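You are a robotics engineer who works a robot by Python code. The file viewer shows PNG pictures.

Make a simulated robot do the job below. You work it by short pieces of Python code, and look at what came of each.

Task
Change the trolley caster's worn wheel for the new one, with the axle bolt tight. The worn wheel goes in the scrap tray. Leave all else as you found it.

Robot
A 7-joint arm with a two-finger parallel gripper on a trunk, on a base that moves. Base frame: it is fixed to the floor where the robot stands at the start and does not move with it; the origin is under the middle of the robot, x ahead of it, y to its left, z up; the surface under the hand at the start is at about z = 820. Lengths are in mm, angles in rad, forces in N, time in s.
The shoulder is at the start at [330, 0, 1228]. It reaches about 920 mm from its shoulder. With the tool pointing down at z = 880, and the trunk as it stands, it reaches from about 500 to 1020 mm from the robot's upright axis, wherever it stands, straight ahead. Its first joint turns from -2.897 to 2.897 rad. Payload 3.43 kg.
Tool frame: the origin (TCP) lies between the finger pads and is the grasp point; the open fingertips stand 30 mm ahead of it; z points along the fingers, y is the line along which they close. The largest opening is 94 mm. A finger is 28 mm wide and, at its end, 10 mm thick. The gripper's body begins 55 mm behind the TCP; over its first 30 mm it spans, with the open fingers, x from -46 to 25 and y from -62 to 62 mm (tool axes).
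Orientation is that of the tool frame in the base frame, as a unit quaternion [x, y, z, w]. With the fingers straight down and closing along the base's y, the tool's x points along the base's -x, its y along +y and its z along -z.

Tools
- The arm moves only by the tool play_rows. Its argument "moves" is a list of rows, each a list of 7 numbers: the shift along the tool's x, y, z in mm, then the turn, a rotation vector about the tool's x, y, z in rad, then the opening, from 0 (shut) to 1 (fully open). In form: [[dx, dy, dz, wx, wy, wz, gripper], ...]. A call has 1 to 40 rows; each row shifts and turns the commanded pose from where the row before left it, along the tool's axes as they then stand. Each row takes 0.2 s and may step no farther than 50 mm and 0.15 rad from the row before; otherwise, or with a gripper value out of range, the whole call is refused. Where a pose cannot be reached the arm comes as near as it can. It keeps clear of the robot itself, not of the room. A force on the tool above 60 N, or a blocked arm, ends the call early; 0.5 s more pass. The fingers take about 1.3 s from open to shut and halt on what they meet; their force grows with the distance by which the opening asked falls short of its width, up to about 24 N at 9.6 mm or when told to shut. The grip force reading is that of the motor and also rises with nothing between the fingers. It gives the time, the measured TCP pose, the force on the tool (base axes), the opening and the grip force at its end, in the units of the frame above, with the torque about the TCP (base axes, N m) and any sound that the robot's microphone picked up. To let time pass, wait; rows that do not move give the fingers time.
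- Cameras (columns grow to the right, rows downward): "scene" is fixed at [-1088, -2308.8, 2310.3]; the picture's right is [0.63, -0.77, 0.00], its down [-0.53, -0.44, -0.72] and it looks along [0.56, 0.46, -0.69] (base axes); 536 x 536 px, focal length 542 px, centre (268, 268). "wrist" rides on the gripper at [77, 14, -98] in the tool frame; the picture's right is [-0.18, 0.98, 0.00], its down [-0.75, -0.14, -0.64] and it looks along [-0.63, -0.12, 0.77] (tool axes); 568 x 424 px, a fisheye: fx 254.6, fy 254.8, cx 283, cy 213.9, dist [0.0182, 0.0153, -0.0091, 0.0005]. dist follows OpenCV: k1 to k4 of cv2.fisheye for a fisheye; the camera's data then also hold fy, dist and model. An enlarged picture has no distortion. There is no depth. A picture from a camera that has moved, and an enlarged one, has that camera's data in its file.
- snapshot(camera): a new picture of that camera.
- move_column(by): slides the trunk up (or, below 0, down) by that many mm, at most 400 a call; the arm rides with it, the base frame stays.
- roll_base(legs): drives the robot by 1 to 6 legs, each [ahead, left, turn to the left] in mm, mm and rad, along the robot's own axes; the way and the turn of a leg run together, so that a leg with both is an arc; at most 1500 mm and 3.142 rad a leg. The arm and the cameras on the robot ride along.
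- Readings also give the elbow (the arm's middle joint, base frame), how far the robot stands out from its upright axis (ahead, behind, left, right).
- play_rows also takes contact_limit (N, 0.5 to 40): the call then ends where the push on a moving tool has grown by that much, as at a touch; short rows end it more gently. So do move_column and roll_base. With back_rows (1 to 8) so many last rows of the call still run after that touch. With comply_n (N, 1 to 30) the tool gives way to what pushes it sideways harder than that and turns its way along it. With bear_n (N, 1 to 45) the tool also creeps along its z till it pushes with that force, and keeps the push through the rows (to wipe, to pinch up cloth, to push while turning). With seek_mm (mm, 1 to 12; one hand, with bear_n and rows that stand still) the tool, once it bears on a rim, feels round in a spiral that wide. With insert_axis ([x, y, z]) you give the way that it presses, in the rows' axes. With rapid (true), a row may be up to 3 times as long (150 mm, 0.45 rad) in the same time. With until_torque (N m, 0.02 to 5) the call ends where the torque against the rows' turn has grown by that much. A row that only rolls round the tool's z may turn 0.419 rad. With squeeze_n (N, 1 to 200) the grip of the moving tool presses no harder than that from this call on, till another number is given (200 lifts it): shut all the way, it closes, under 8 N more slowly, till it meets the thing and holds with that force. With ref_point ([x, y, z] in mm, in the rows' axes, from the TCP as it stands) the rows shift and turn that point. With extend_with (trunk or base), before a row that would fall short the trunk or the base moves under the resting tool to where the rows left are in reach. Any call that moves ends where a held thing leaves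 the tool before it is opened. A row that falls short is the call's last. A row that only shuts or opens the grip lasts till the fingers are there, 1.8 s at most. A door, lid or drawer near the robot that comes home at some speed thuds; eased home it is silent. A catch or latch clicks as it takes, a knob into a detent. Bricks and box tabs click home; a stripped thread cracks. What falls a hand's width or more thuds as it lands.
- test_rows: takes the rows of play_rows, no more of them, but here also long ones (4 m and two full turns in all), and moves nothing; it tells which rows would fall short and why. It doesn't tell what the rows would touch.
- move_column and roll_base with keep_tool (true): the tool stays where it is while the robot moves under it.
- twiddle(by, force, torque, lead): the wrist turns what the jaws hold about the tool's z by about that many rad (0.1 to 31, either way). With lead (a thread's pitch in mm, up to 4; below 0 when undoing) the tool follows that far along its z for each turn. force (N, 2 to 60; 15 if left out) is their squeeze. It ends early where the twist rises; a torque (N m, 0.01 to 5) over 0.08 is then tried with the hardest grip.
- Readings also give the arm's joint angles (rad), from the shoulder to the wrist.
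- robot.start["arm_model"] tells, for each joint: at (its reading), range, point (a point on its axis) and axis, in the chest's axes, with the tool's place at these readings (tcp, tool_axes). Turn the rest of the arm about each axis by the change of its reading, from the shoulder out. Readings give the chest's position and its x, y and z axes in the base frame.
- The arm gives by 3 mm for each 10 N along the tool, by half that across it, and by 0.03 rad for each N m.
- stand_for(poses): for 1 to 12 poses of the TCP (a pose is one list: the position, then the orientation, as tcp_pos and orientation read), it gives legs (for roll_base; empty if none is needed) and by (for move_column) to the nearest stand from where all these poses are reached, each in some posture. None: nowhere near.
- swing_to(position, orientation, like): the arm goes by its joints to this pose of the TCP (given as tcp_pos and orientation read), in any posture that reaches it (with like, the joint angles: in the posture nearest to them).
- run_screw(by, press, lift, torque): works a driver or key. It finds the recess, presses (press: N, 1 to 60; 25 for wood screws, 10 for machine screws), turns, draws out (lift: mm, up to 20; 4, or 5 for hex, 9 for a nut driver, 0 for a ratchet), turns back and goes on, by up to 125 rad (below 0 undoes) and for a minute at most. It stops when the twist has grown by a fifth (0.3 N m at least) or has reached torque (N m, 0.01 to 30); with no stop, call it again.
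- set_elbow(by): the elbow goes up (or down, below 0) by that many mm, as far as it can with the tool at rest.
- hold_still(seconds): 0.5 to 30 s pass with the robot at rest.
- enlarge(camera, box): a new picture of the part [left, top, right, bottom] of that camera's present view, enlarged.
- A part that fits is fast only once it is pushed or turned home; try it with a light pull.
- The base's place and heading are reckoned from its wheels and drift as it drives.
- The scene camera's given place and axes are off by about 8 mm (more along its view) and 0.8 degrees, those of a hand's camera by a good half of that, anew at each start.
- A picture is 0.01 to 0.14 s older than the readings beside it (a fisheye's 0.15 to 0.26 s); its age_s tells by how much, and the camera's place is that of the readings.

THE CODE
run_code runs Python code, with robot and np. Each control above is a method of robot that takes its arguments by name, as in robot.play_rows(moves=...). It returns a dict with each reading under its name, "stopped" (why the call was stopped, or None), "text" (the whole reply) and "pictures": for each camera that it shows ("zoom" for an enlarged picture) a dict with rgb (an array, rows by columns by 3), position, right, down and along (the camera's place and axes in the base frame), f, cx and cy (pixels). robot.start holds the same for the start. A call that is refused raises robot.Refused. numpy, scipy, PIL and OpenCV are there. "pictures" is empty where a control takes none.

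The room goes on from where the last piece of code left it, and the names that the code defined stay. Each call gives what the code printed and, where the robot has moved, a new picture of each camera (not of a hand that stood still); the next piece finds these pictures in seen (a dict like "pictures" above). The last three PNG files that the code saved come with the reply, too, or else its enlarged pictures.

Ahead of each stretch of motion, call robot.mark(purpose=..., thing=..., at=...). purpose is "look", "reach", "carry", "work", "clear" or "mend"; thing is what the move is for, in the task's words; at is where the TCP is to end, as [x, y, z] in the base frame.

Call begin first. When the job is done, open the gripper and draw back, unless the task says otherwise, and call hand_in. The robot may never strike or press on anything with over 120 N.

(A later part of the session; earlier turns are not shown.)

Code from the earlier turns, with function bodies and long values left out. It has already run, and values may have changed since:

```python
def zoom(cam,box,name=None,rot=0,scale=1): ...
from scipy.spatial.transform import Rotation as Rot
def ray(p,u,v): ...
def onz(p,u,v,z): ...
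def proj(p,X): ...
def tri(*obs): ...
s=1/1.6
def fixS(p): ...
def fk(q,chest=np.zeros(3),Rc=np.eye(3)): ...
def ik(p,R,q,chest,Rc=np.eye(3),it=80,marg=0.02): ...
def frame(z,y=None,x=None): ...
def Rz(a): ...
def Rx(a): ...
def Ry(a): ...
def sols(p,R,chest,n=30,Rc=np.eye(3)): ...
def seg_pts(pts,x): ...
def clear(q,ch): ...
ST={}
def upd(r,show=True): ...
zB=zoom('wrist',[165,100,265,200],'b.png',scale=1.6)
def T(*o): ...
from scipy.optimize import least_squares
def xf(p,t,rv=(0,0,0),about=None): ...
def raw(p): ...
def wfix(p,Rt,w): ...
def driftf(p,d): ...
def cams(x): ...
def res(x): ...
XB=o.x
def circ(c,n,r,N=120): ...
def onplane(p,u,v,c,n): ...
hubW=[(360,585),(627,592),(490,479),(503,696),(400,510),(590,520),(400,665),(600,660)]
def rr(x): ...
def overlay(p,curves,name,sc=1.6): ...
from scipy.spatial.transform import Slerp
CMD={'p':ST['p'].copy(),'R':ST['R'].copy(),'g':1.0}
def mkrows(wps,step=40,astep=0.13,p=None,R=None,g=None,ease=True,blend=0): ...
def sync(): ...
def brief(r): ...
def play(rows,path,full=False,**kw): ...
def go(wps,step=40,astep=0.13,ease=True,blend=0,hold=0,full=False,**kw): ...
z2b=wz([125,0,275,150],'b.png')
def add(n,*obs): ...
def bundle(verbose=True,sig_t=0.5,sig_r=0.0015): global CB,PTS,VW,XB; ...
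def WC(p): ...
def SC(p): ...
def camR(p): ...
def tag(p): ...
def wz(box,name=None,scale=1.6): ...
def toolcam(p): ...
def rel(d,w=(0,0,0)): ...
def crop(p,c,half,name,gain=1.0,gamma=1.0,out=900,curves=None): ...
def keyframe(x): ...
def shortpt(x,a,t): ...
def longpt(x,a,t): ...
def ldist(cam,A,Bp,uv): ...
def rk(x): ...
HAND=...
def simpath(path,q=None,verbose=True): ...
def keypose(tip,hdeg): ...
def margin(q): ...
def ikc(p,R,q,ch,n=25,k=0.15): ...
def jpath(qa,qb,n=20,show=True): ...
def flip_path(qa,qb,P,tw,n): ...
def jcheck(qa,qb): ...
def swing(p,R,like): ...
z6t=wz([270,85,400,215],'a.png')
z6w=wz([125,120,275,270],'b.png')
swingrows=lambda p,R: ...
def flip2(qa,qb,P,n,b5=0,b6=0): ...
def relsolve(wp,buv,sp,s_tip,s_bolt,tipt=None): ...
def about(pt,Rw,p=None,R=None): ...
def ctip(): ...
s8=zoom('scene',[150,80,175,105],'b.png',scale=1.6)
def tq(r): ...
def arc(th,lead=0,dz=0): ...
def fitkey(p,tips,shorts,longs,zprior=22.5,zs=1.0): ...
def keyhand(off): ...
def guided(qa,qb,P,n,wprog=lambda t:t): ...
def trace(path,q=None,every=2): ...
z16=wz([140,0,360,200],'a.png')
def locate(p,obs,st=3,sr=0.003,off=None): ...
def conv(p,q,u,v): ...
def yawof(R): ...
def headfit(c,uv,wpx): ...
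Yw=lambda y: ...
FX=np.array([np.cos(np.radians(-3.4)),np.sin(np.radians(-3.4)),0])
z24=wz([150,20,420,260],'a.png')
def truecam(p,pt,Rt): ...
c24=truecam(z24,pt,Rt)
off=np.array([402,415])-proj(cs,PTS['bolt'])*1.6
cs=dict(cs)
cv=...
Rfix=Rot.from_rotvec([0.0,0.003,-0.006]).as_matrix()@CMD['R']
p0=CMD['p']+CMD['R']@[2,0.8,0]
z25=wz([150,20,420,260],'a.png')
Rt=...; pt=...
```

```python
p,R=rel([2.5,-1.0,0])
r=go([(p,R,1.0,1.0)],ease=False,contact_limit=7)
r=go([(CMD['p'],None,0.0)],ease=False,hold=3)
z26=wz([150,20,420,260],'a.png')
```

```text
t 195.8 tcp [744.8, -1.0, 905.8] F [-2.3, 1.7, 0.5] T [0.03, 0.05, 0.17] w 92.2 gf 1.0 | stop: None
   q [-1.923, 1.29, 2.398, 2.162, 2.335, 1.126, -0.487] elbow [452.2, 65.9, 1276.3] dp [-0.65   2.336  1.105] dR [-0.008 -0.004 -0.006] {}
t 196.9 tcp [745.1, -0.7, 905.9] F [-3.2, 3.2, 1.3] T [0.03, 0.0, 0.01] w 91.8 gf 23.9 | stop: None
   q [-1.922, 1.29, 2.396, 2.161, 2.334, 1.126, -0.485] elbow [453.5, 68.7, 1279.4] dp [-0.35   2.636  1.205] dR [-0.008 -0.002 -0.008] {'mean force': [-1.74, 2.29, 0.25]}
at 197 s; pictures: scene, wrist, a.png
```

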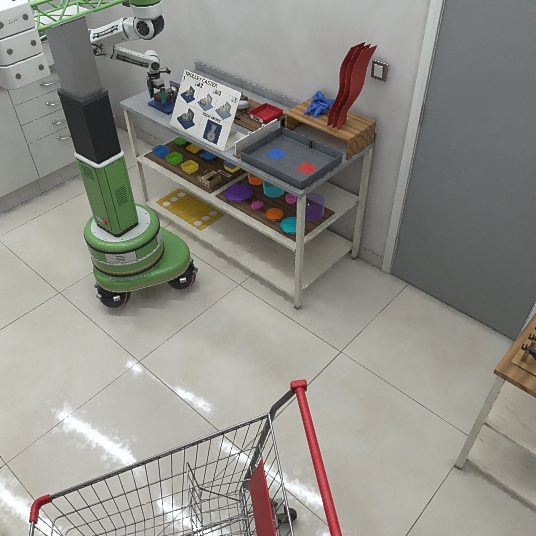

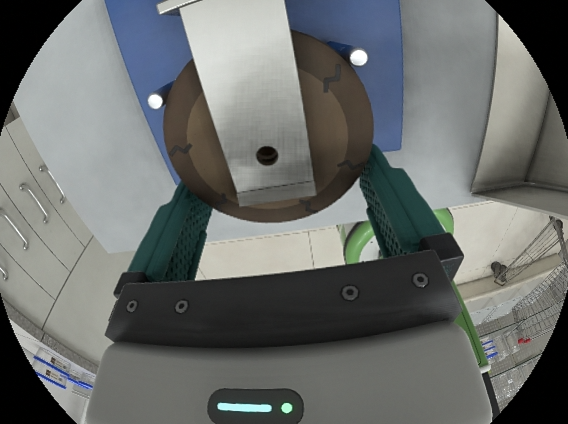

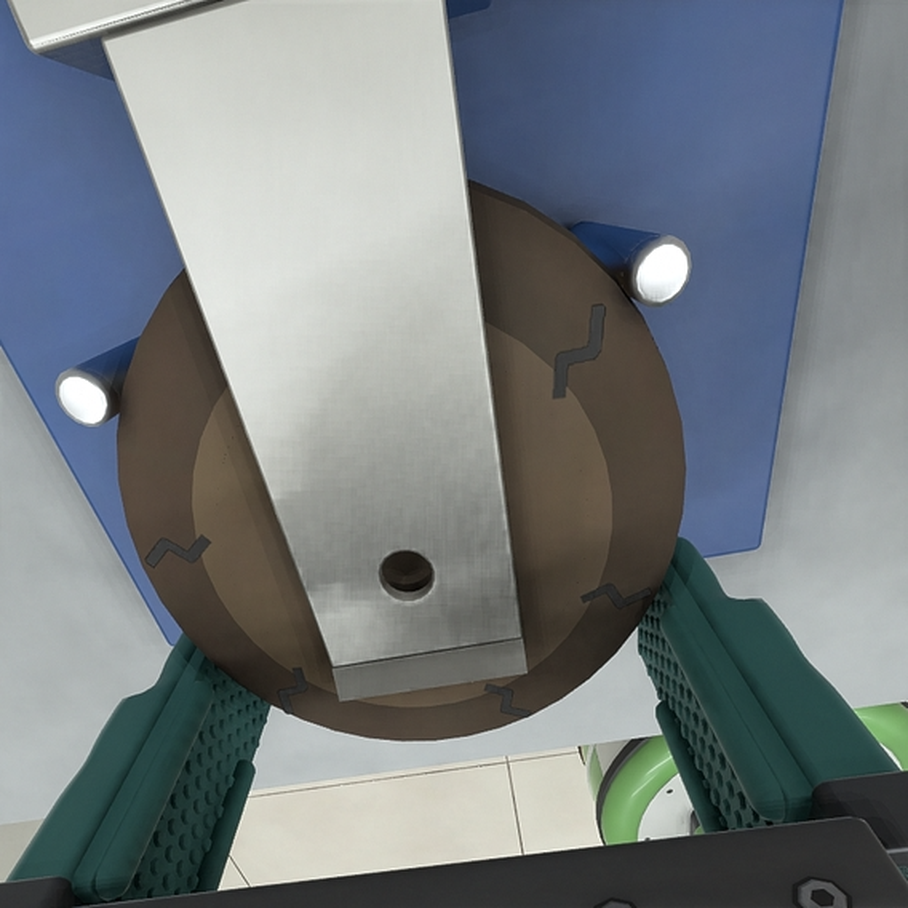

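```python
WGRIP=(ST['p'].copy(),ST['R'].copy(),CMD['p'].copy(),CMD['R'].copy())
robot.mark(purpose='carry',thing='worn wheel',at=[1033,-520,870])
r=go([(CMD['p']-FX*36,None,0.0,5)],hold=3,contact_limit=10)
z27=wz([150,20,420,260],'a.png');s27=zoom('scene',[135,75,180,120],'b.png',scale=1.6)
```

```text
t 199.6 tcp [709.9, -0.4, 905.3] F [-0.2, -1.2, -1.0] T [0.01, -0.05, -0.02] w 91.3 gf 24.4 | stop: None
   q [-2.005, 1.321, 2.457, 2.203, 2.381, 1.093, -0.464] elbow [421.7, 61.9, 1284.3] dp [0.386 0.801 0.605] dR [-0.006 -0.004 -0.008] {'mean force': [0.09, 0.09, -0.1]}
at 200 s; pictures: scene, wrist, a.png, b.png
```

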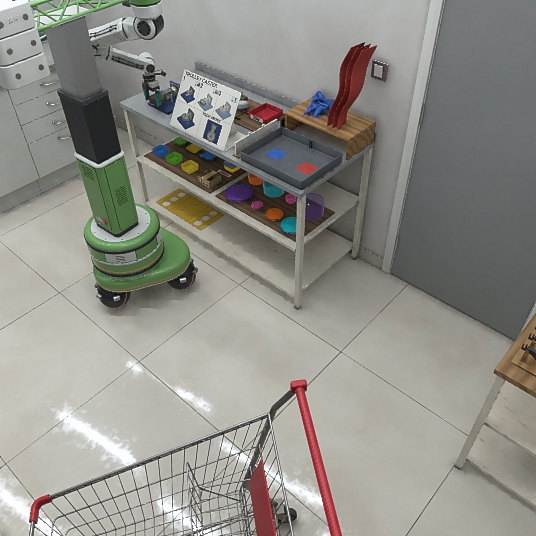

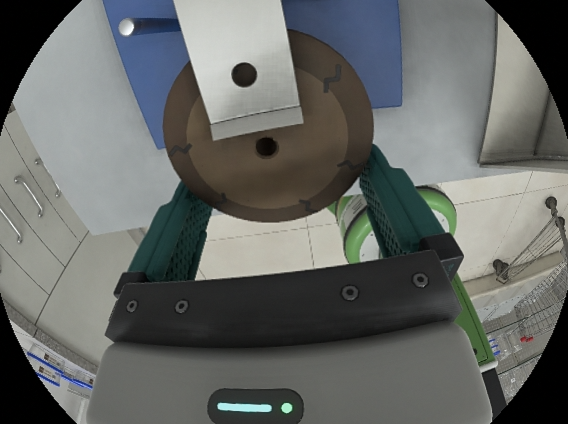

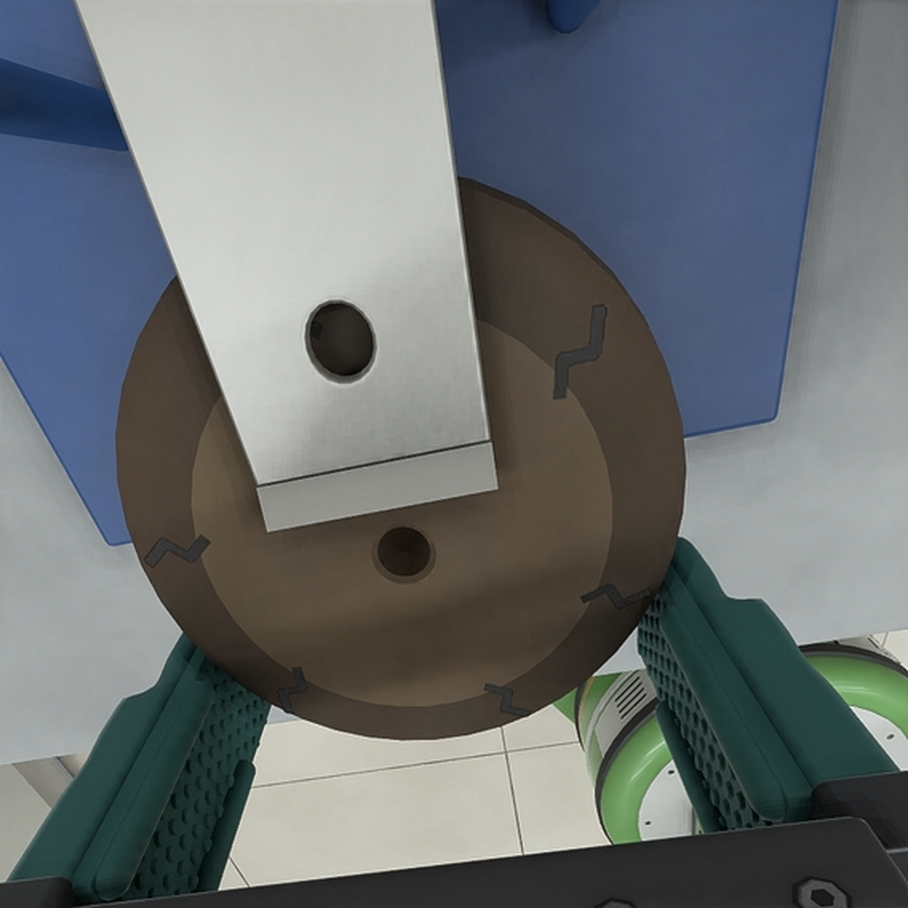

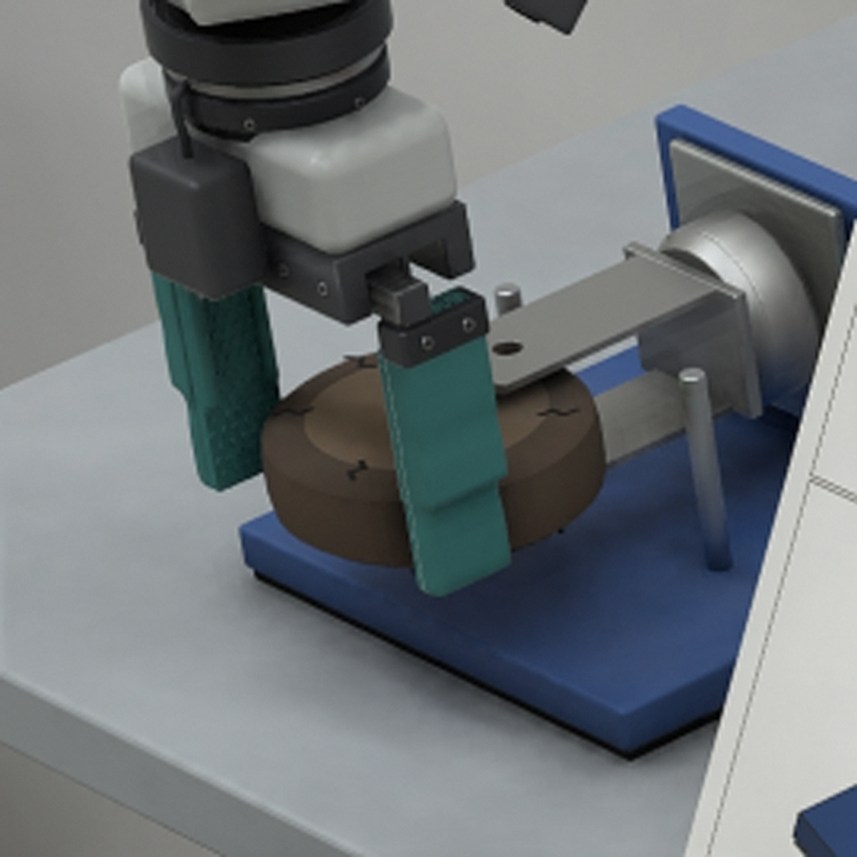

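```python
p0=CMD['p'].copy()
r=go([(p0-FX*42,None,0.0,10),(p0-FX*46+[0,0,12],None,0.0,10)],blend=0.5,hold=2)
z28=wz([150,20,420,260],'a.png');s28=zoom('scene',[130,75,175,120],'b.png',scale=1.6)
```

```text
t 201.4 tcp [662.5, 1.4, 918.5] F [-0.5, 0.5, -1.2] T [0.01, 0.06, 0.01] w 91.3 gf 24.2 | stop: None
   q [-2.204, 1.312, 2.457, 2.281, 2.41, 1.161, -0.326] elbow [360.7, 26.0, 1282.8] dp [-1.095 -0.127  1.805] dR [-0.006  0.    -0.006] {'mean force': [-0.45, -0.1, -2.15]}
at 201 s; pictures: scene, wrist, a.png, b.png
```

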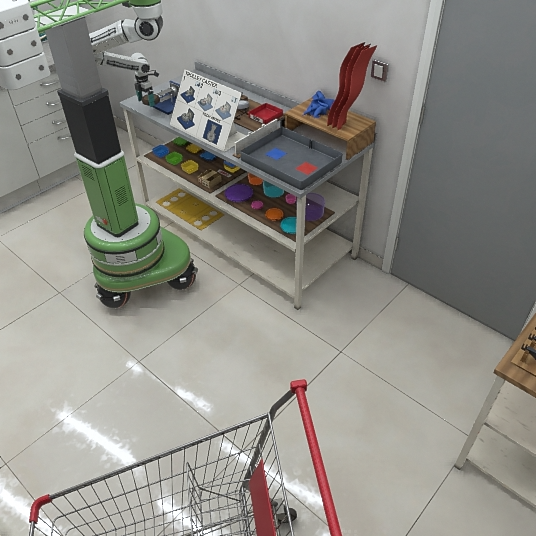

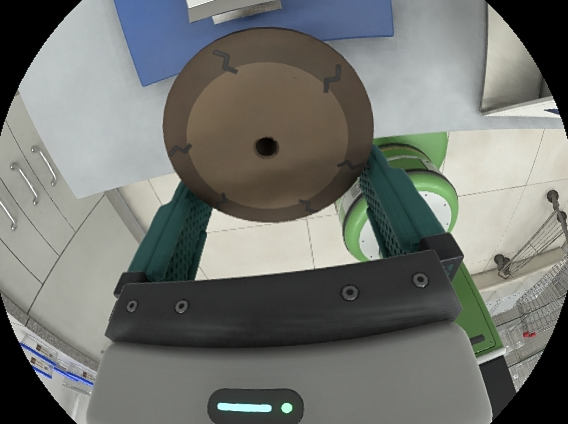

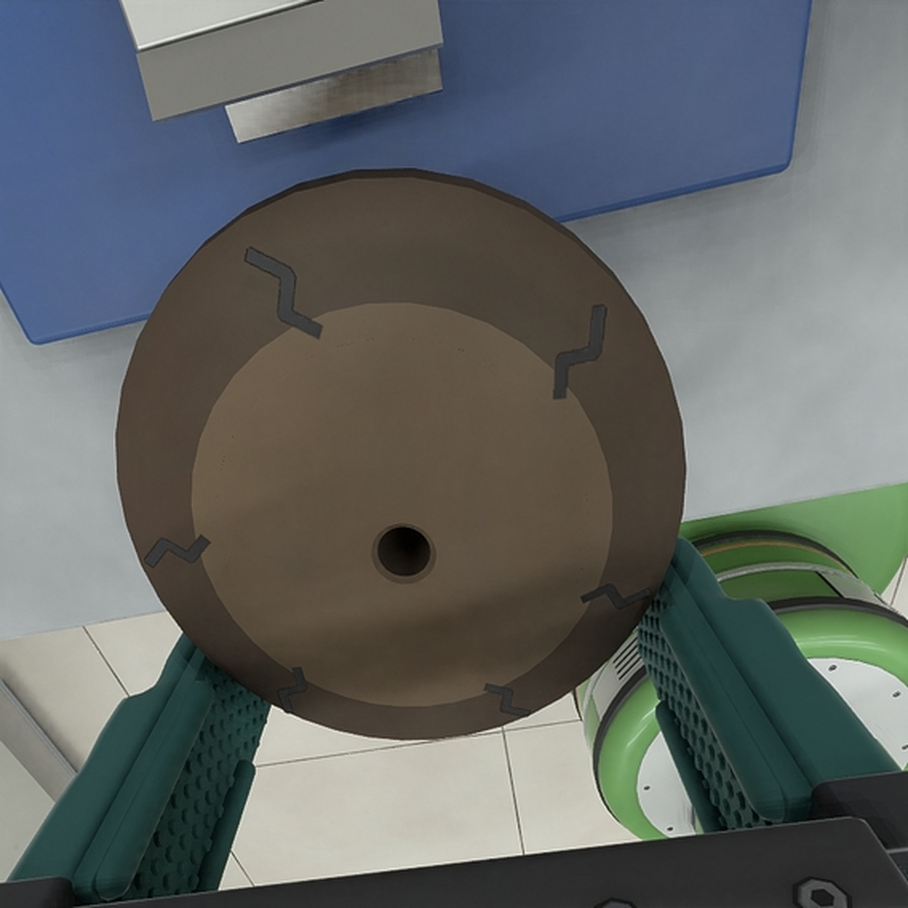

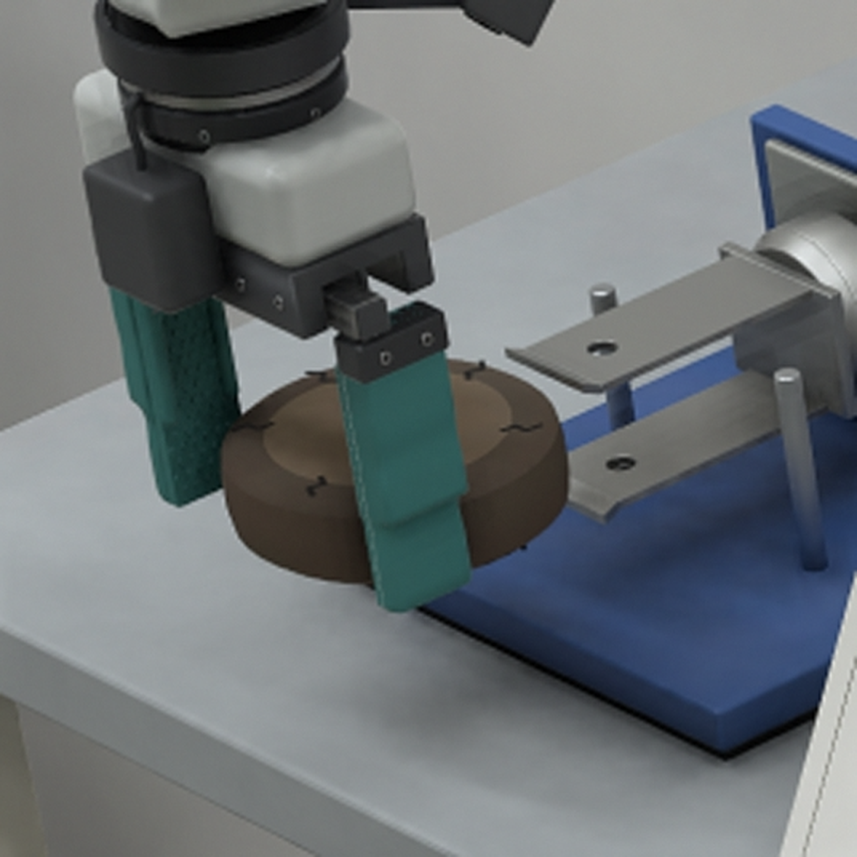

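```python
ct=WC(z6t)
C4=np.array([onz(ct,u*s,v*s,872) for u,v in ((118,197),(616,133),(740,750),(285,893))]);print(C4,C4.mean(0),np.linalg.norm(C4[0]-C4[1]),np.linalg.norm(C4[1]-C4[2]))
TRAY=C4.mean(0)
WT=np.array([33.,0,20])
HAND0=HAND.copy();HANDW=np.vstack([HAND0,circ(WT+[0,0,10],[0,0.001,1],50,13),[[x,y,30] for x in(-14,14) for y in(-57,57)]]);HAND=HANDW
RT=Yw(86.6);pT=TRAY-RT@[33,0,0];pT[2]=935
wps=[(CMD['p']+[0,0,55],None,0,25),([760,10,1010],Yw(172),0),([940,-10,1015],Yw(155),0),([1020,-230,1010],Yw(120),0),(pT+[0,20,45],RT,0),(pT,RT,0,20)]
rows,path=mkrows(wps,step=38,astep=0.1,blend=1.2);trace(path);t=robot.test_rows(moves=rows)['text'];print(t)
```

```text
[[1110.057 -489.799  872.   ]
 [1103.267 -620.566  872.   ]
 [ 956.119 -610.587  872.   ]
 [ 963.956 -480.633  872.   ]] [1033.35  -550.396  872.   ] 130.94318550213293 147.4857945398882
[664.   2. 929.] [-0.    0.01 -1.  ] [-2.21  1.33  2.44  2.31  2.4   1.18 -0.34] 241 131 899
[681.   3. 973.] [-0.    0.01 -1.  ] [-2.17  1.39  2.34  2.39  2.3   1.23 -0.37] 248 135 943
[ 744.    7. 1001.] [-0.  0. -1.] [-2.    1.4   2.19  2.36  2.16  1.28 -0.38] 241 136 971
[ 817.    4. 1012.] [ 0. -0. -1.] [-1.8   1.39  2.08  2.25  2.05  1.31 -0.33] 236 133 982
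[ 892.   -5. 1014.] [ 0. -0. -1.] [-1.59  1.37  2.    2.1   1.97  1.31 -0.24] 246 148 984
[ 947.  -38. 1014.] [ 0. -0. -1.] [-1.42  1.36  1.96  2.01  1.93  1.32 -0.17] 246 143 984
[ 975. -107. 1013.] [ 0. -0. -1.] [-1.27  1.35  1.96  2.02  1.95  1.33 -0.13] 222 118 983
[1001. -178. 1011.] [ 0. -0. -1.] [-1.1   1.33  1.95  2.    1.95  1.34 -0.09] 210 121 981
[1020. -250. 1007.] [ 0. -0. -1.] [-0.92  1.32  1.93  1.96  1.95  1.35 -0.03] 204 143 977
[1025. -324.  999.] [ 0. -0. -1.] [-0.75  1.29  1.92  1.91  1.96  1.35  0.  ] 199 155 969
[1030. -399.  991.] [ 0. -0. -1.] [-0.57  1.27  1.9   1.83  1.95  1.34  0.06] 199 167 961
[1034. -471.  981.] [ 0. -0. -1.] [-0.38  1.26  1.88  1.7   1.93  1.32  0.16] 206 180 951
[1035. -509.  955.] [ 0.  0. -1.] [-0.26  1.22  1.88  1.58  1.94  1.29  0.21] 196 188 925
[1035. -517.  935.] [ 0.  0. -1.] [-0.23  1.19  1.89  1.52  1.96  1.26  0.22] 185 191 905
every row is in reach
at 201 s; pictures: scene, wrist
```

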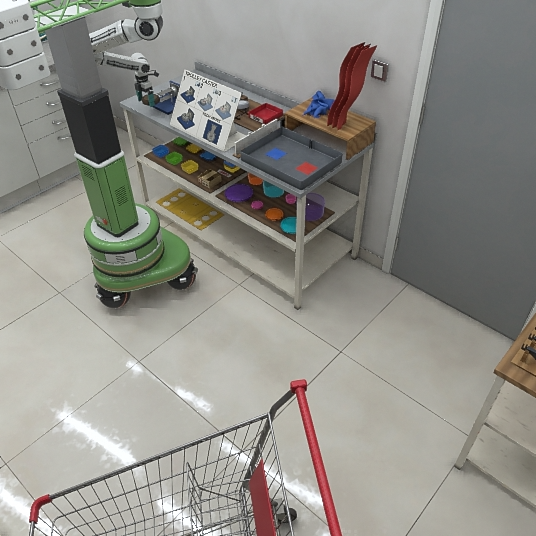

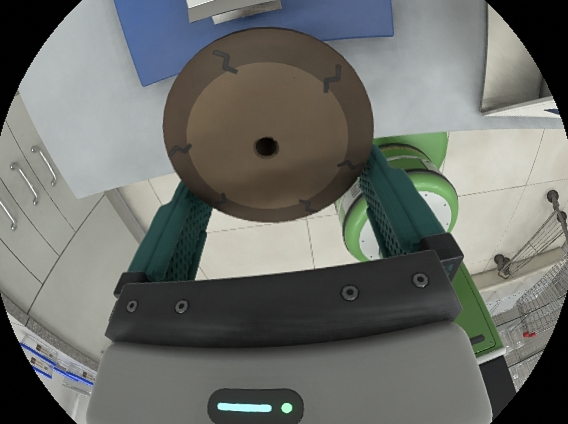

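```python
wps[0]=(CMD['p']+[-3,0,65],None,0,25)
rows,path=mkrows(wps,step=38,astep=0.1,blend=1.0);print([p.round() for p,R,g in path[:5]])
r=play(rows,path)
z29=wz([110,0,450,300],'a.png');s29=zoom('scene',[235,80,295,140],'b.png',scale=1.6)
```

```text
[array([663.,   2., 929.]), array([662.,   2., 953.]), array([669.,   2., 974.]), array([691.,   4., 990.]), array([ 725.,    7., 1000.])]
t 207.6 tcp [1029.2, -520.1, 940.4] F [-0.6, 0.0, -0.9] T [0.07, -0.01, -0.01] w 91.3 gf 23.8 | stop: None
   q [-0.229, 1.196, 1.895, 1.546, 1.96, 1.251, 0.197] elbow [890.2, -225.3, 1257.8] dp [-6.107 -2.646  5.4  ] dR [-0.009 -0.003 -0.006] {}
at 208 s; pictures: scene, wrist, a.png, b.png
```

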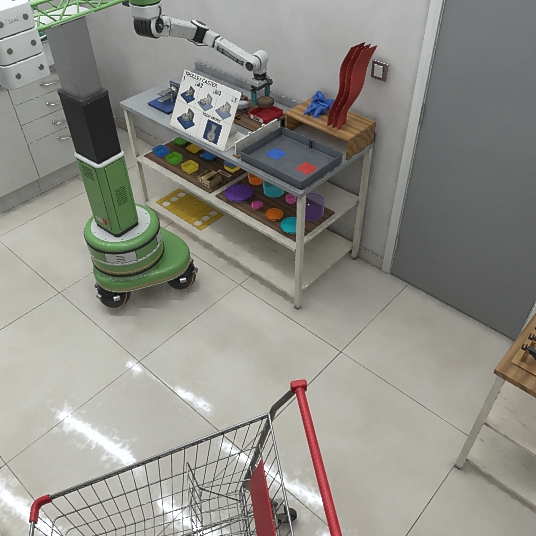

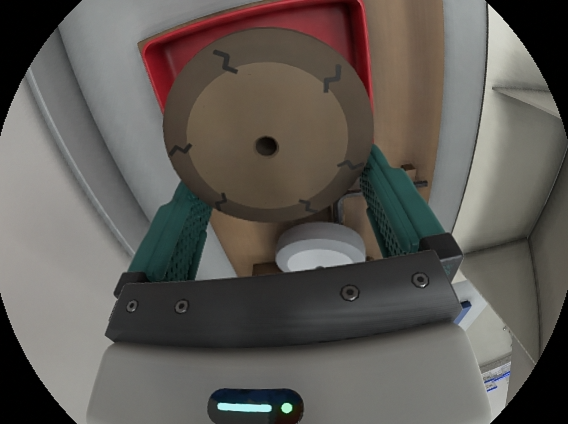

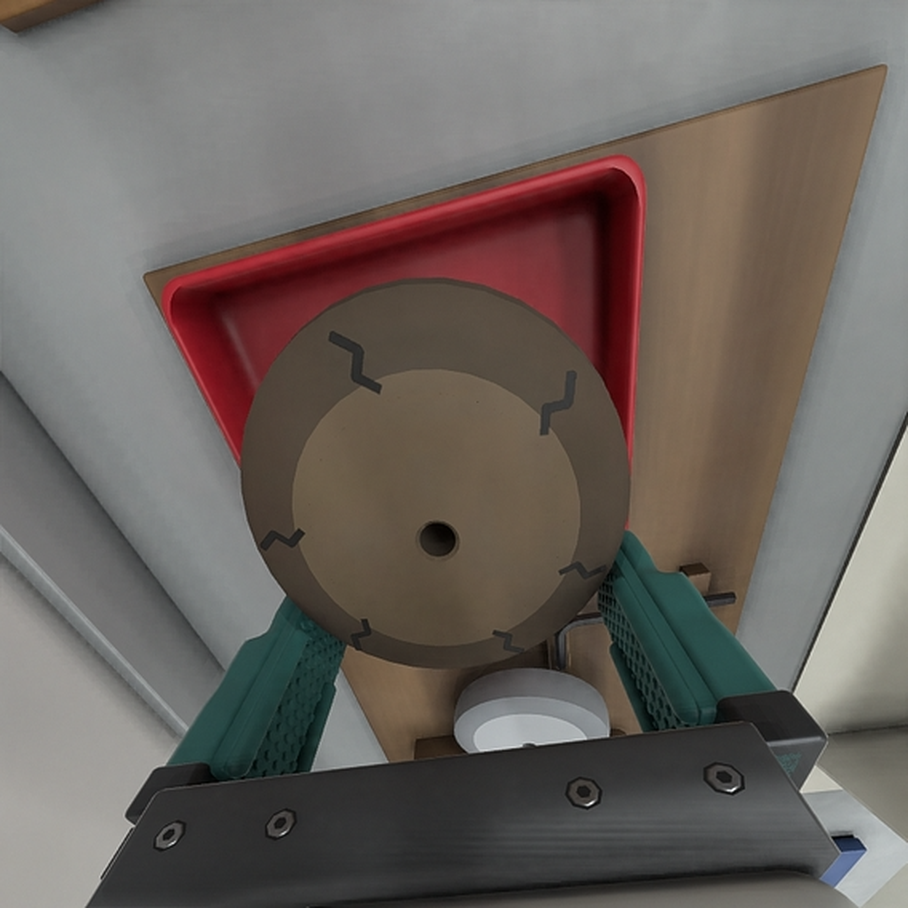

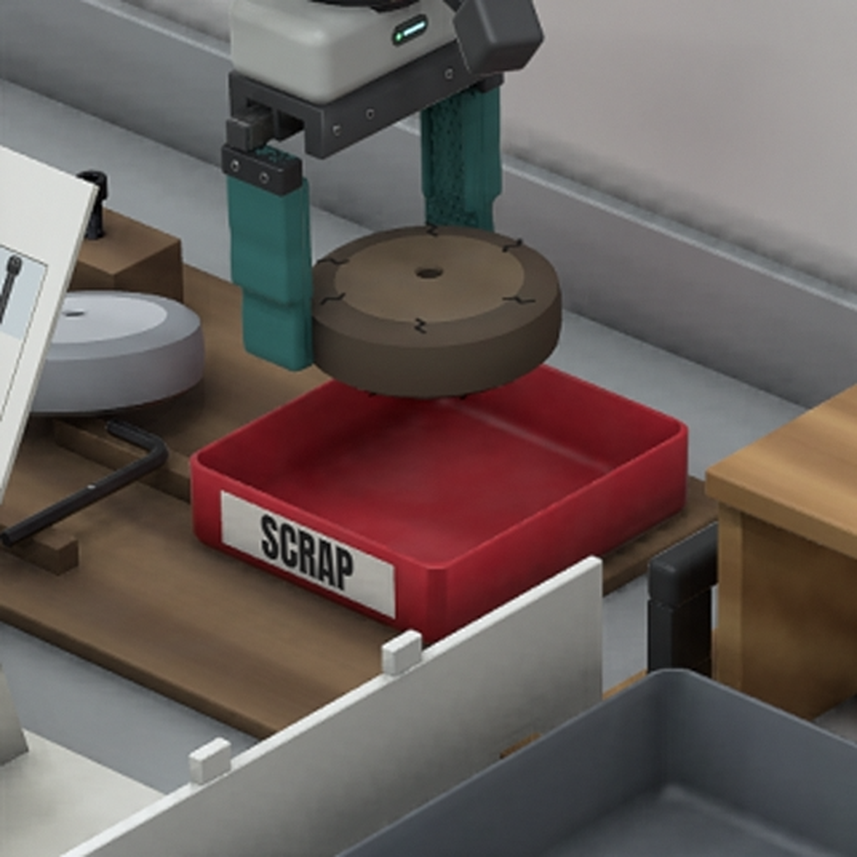

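```python
c=wfix(z29,z29['Rt'],XB[6:12])
P=[onz(c,u*s,v*s,872) for u,v in ((200,264),(590,159),(647,220),(635,440),(165,310),(238,462))]
Pt=np.array([z29['Rt'].T@(x-z29['tcp']) for x in P]);print(Pt,z29['tcp'])
print('map corners in tool',[(z29['Rt'].T@(x-z29['tcp'])).round(1) for x in C4])
overlay(c,[np.vstack([C4,C4[:1]])],'a.png')
```

```text
[[ 99.452 -58.006  69.25 ]
 [ 99.545  53.071  68.936]
 [ 85.381  68.608  68.807]
 [ 28.712  69.159  68.463]
 [ 91.949 -74.411  69.251]
 [ 47.637 -75.103  68.985]] [1028.814 -520.878  940.483]
map corners in tool [array([-36.7, -78.8,  68.5]), array([ 94.2, -80.6,  69.3]), array([93.9, 66.9, 68.9]), array([-36.3,  67.5,  68.1])]
at 208 s; pictures: a.png
```

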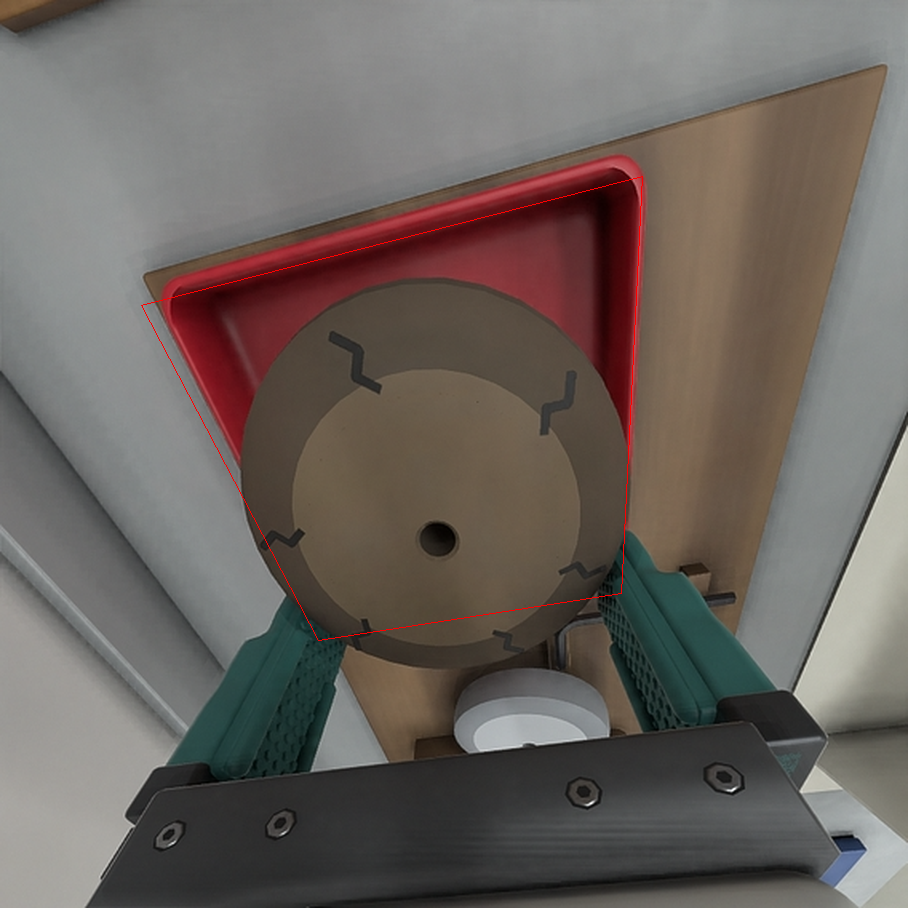

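```python
p0=CMD['p']+CMD['R']@[2,-3,0]
Rl=Rot.from_rotvec([0.006,0.002,0]).as_matrix()@CMD['R']
r=go([(p0+[0,0,-22],Rl,0,15),(p0+[0,0,-52],Rl,0,12)],ease=False)
r=go([(p0+[0,0,-80],None,0,3)],ease=False,contact_limit=3.5)
z30=wz([110,0,450,300],'a.png');s30=zoom('scene',[235,80,295,140],'b.png',scale=1.6)
```

```text
t 208.7 tcp [1033.6, -523.5, 888.2] F [-0.2, -0.8, -2.2] T [0.07, 0.02, 0.01] w 91.3 gf 23.8 | stop: None
   q [-0.162, 1.126, 1.927, 1.379, 1.974, 1.171, 0.258] elbow [880.4, -250.6, 1234.1] dp [-4.583 -3.871  5.2  ] dR [-0.006  0.001 -0.007] {}
t 210.9 tcp [1035.0, -520.5, 869.2] F [-0.3, -0.5, -1.5] T [0.07, -0.01, 0.02] w 91.3 gf 24.5 | stop: stopped in row 8: the force on the tool changed by as much as was asked; the commanded pose now lies on the row's line, as far along as the tool got
   q [-0.145, 1.1, 1.937, 1.321, 1.977, 1.138, 0.281] elbow [876.1, -258.5, 1229.4] dp [-3.183 -0.871 14.2  ] dR [-0.006  0.001 -0.007] {}
at 211 s; pictures: scene, wrist, a.png, b.png
```

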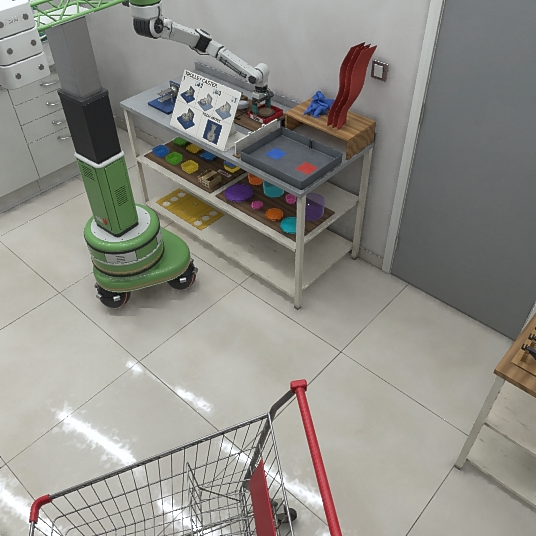

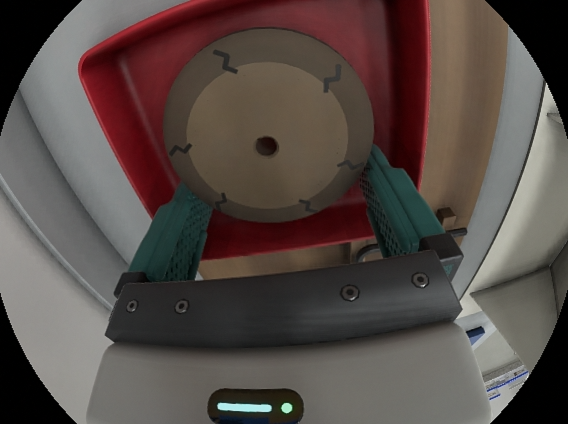

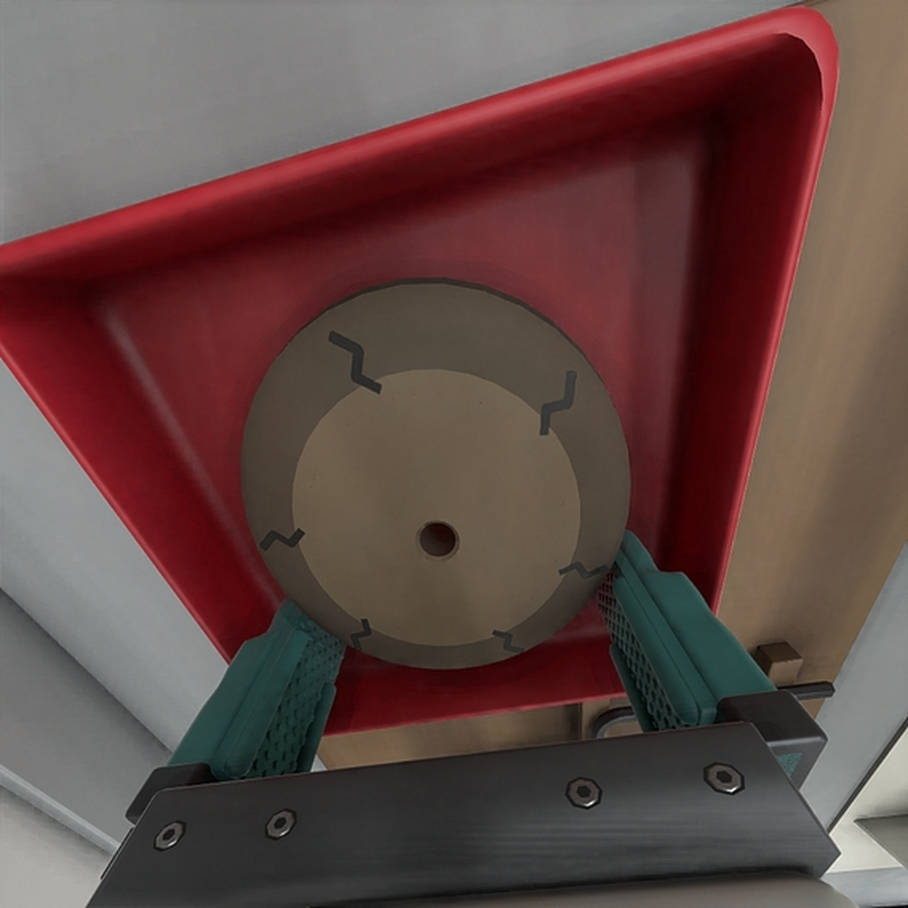

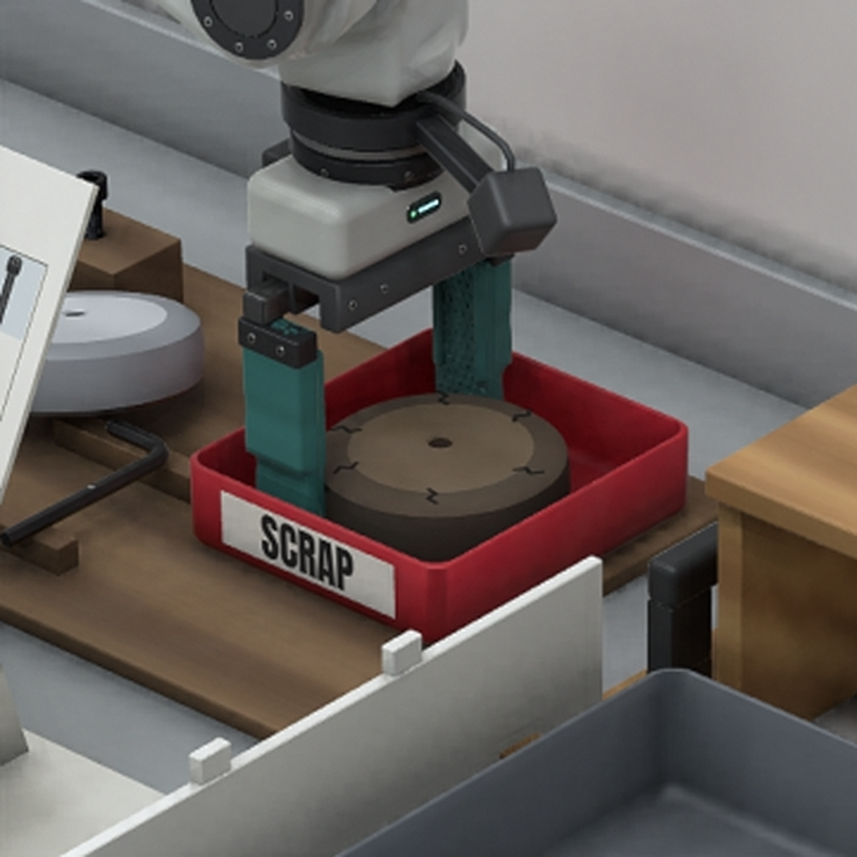

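```python
HUB=[(WC(zB),hubW),(WC(z6w),[(466,465),(632,307),(632,627),(515,350),(515,583),(745,350)]),
 (WC(z16),[(471,242),(399,370),(563,410),(502,536),(420,270),(536,292),(546,500),(430,478)]),
 (WC(z2b),[(472,279),(419,380),(616,555),(561,688),(550,335),(596,445),(443,520),(490,630)])]
def rr(x):
    c=x[:3];n=np.array([x[3],x[4],1.]);n/=np.linalg.norm(n);r=[]
    for cam,pts in HUB:
        for u,v in pts:r.append(np.linalg.norm(onplane(cam,u*s,v*s,c,n)-c)-x[5])
    return r
o=least_squares(rr,[1024,-375,869,0.15,0.18,36],loss='soft_l1',f_scale=0.3);print(o.x,np.round(o.fun,1))
NC=o.x[:3];NN=np.array([o.x[3],o.x[4],1.]);NN/=np.linalg.norm(NN);print('tilt',np.degrees(np.arccos(NN[2])),np.degrees(np.arctan2(NN[1],NN[0])),'hole above hub ring',(PTS['new']-NC)@NN,PTS['new']-NC)
NM=NC-13.7*NN;print('mid',NM)
overlay(WC(z16),[circ(NC,NN,o.x[5]),circ(NC-3.5*NN,NN,49),circ(NM,NN,50),circ(NC-24*NN,NN,49)],'a.png')
for ph in (50,-30):
    R=frame(-NN,x=[np.cos(np.radians(ph)),np.sin(np.radians(ph)),0]);p=NM-R@[34,0,20]
    q,e=ikc(p,R,ST['q'],ST['ch'],n=6)
    tips=np.array([p+R@[x,y,30] for x in(-14,14) for y in(-57,-47,47,57)])
    print(ph,p.round(),q.round(2),round(clear(q,ST['ch'])),fk(q,ST['ch'])[2][3].round(),'tip z',tips[:,2].round(1))
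```

```text
[1023.799 -375.516  868.352    0.158    0.181   35.847] [-0.5  0.  -0.6 -0.4 -1.5 -0.9  0.6  0.4 -0.1 -0.2  0.2  0.2  0.6 -0.  -0.5  0.5  0.2  0.2  0.8  0.2  1.  -2.5 -0.7  0.  -0.1  0.3  0.3 -0.2 -1.3  0.1]
tilt 13.494459429729572 48.869889184002695 hole above hub ring 2.874081612834695 [-0.135  0.576  2.873]
mid [1021.696 -377.924  855.03 ]
50 [1004. -400.  882.] [-0.64  0.91  1.78  1.58  2.02  1.33 -1.9 ] 78 [ 802. -128. 1173.] tip z [856.8 856.7 856.3 856.2 850.2 850.2 849.7 849.7]
-30 [ 996. -357.  876.] [-0.73  0.99  1.92  1.63  1.96  1.24 -0.48] 95 [ 799.  -92. 1194.] tip z [834.3 836.6 858.2 860.5 833.1 835.4 857.  859.2]
at 211 s; pictures: a.png
```

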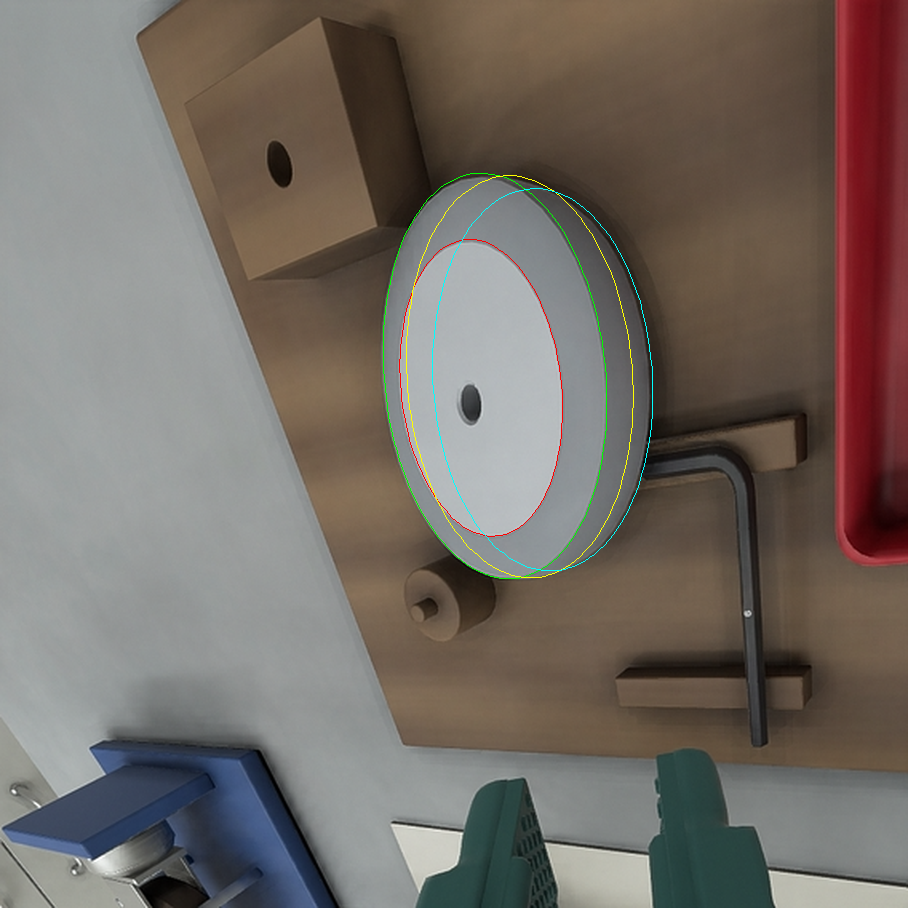

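```python
robot.mark(purpose='clear',thing='worn wheel',at=list(map(float,CMD['p']+[0,6,60])))
r=go([(CMD['p'],None,1.0)],ease=False)
p0,_=rel([-7,0,-1])
RN=frame(-NN,x=[np.cos(np.radians(49)),np.sin(np.radians(49)),0]);pN=NM-RN@[44,0,20+48]
Rm=Slerp([0,1],Rot.from_matrix([CMD['R'],RN]))
r=go([(p0,None,1.0,5),(p0+[0,0,52],None,1.0,18)],blend=0.4,contact_limit=8) if False else go([(p0,None,1.0,5),(p0+[0,0,52],None,1.0,18)],blend=0.4)
wps=[(CMD['p']+[-5,25,35],Rm(0.25).as_matrix(),1.0),(pN+NN*22,Rm(0.85).as_matrix(),1.0),(pN,RN,1.0)]
HAND=np.vstack([HAND0,[[x,y,30] for x in(-14,14) for y in(-57,57)]])
rows,path=mkrows(wps,step=35,astep=0.14,blend=2);trace(path,every=3);t=robot.test_rows(moves=rows)['text'];print(t)
```

```text
t 211.6 tcp [1033.3, -521.9, 868.3] F [-0.5, 0.3, 0.0] T [0.0, 0.0, 0.04] w 94.0 gf 0.1 | stop: None
   q [-0.143, 1.1, 1.937, 1.319, 1.979, 1.136, 0.281] elbow [877.5, -255.5, 1223.5] dp [-1.7 -1.4 -0.9] dR [-0. -0. -0.] {'mean force': [-0.05, 0.26, -0.67]}
t 213.1 tcp [1033.4, -515.5, 923.9] F [-0.9, -0.3, 0.0] T [0.03, -0.02, -0.03] w 94.0 gf 0.0 | stop: None
   q [-0.218, 1.182, 1.916, 1.494, 1.955, 1.222, 0.225] elbow [890.3, -232.1, 1252.5] dp [-2.068 -1.984  1.701] dR [-0. -0. -0.] {}
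[1035. -511.  926.] [-0.01  0.   -1.  ] [-0.23  1.18  1.91  1.49  1.95  1.24  0.18] 183 191 895
[1032. -494.  947.] [-0.06  0.01 -1.  ] [-0.28  1.17  1.84  1.54  1.92  1.33 -0.18] 185 176 914
[1027. -473.  956.] [-0.11 -0.01 -0.99] [-0.35  1.15  1.8   1.59  1.9   1.39 -0.54] 176 175 921
[1020. -448.  955.] [-0.14 -0.04 -0.99] [-0.44  1.11  1.77  1.62  1.9   1.43 -0.88] 159 184 919
[1014. -422.  954.] [-0.17 -0.08 -0.98] [-0.54  1.06  1.74  1.67  1.92  1.46 -1.22] 140 190 918
[1008. -402.  950.] [-0.17 -0.13 -0.98] [-0.63  1.    1.72  1.71  1.95  1.47 -1.56] 120 166 915
[1004. -398.  934.] [-0.16 -0.17 -0.97] [-0.67  0.92  1.71  1.7   2.01  1.47 -1.88] 94 155 901
[1004. -398.  931.] [-0.15 -0.18 -0.97] [-0.67  0.91  1.7   1.7   2.02  1.46 -1.92] 90 155 899
every row is in reach
at 213 s; pictures: scene, wrist
```

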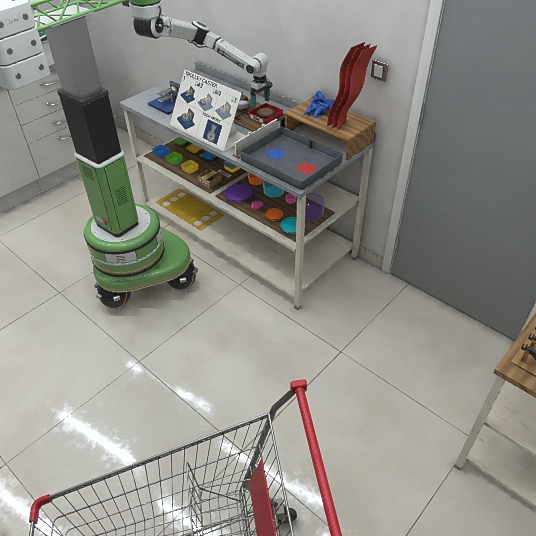

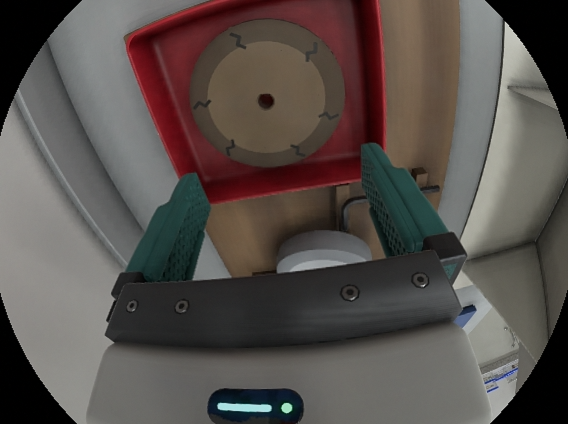

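```python
def elbow_up(q,dz):
    p,R,pts,_=fk(q,ST['ch'],ST['Rc']);z1=pts[3][2]+dz;q=q.copy()
    for i in range(200):
        x,Rx_,pts,axs=fk(q,ST['ch'],ST['Rc'])
        if pts[3][2]>=z1:break
        J=np.vstack([np.cross(axs,x-pts).T/300,axs.T]);N=np.linalg.svd(J)[2][-1]
        if fk(q+0.01*N,ST['ch'],ST['Rc'])[2][3][2]<pts[3][2]:N=-N
        q,e=ik(p,R,q+0.02*N,ST['ch'],ST['Rc'])
    return q
pG=NM-RN@[34,0,20]
for dz in (0,40,70):
    q=elbow_up(ST['q'],dz);print(dz,q.round(2));q=simpath(path+[(pG,RN,1)],q)
```

```text
0 [-0.22  1.18  1.92  1.49  1.96  1.22  0.22]
rows 21 err 0.0 arm-card 66 hand-card 155 margin 0.53 q [-0.644  0.861  1.738  1.577  2.061  1.377 -1.86 ] elbow [ 793.312 -131.864 1161.192]
40 [-0.16  1.32  2.07  1.5   1.82  1.07  0.17]
rows 21 err 0.0 arm-card 135 hand-card 155 margin 0.5 q [-0.575  1.115  1.995  1.595  1.84   1.101 -1.975] elbow [ 841.872 -120.022 1230.649]
70 [-0.11  1.41  2.19  1.51  1.73  0.95  0.14]
rows 21 err 0.0 arm-card 183 hand-card 155 margin 0.38 q [-0.472  1.298  2.188  1.602  1.667  0.87  -2.026] elbow [ 876.269 -136.251 1286.799]
at 213 s; pictures: none, as the robot has not moved
```

```python
robot.mark(purpose='reach',thing='new wheel',at=list(map(float,pG)))
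r=upd(robot.set_elbow(by=55),False);brief(r)
sync()
Rm=Slerp([0,1],Rot.from_matrix([CMD['R'],RN]))
wps=[(CMD['p']+[-5,25,35],Rm(0.25).as_matrix(),1.0),(pN+NN*22,Rm(0.85).as_matrix(),1.0),(pN,RN,1.0)]
rows,path=mkrows(wps,step=35,astep=0.14,blend=2);q=simpath(path);t=robot.test_rows(moves=rows)['text'];print(t)
if t.startswith('every') and clear(q,ST['ch'])>130:
    r=play(rows,path);print('clear',clear(ST['q'],ST['ch']))
    z31=wz([150,0,420,240],'a.png');s31=zoom('scene',[220,80,270,130],'b.png',scale=1.6)
```

```text
t 214.0 tcp [1033.4, -515.3, 923.5] F [-0.3, 0.4, -0.6] T [0.02, -0.03, 0.0] w 94.0 gf 0.2 | stop: None
   q [-0.157, 1.33, 2.093, 1.503, 1.808, 1.049, 0.164] elbow [907.0, -246.6, 1301.1] dp [-2.068 -1.784  1.301] dR [-0. -0. -0.] {}
rows 20 err 0.0 arm-card 171 hand-card 155 margin 0.48 q [-0.598  1.219  1.985  1.715  1.78   1.127 -2.036] elbow [ 852.265 -103.978 1265.885]
every row is in reach
t 218.5 tcp [1006.0, -398.6, 930.8] F [0.0, -0.1, 1.0] T [-0.02, -0.01, -0.01] w 94.0 gf 0.1 | stop: None
   q [-0.595, 1.227, 1.99, 1.719, 1.777, 1.119, -2.04] elbow [852.5, -104.6, 1267.2] dp [ 1.932 -0.334 -0.62 ] dR [-0.    -0.002 -0.002] {}
clear 173.07414409551888
at 219 s; pictures: scene, wrist, a.png, b.png
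```

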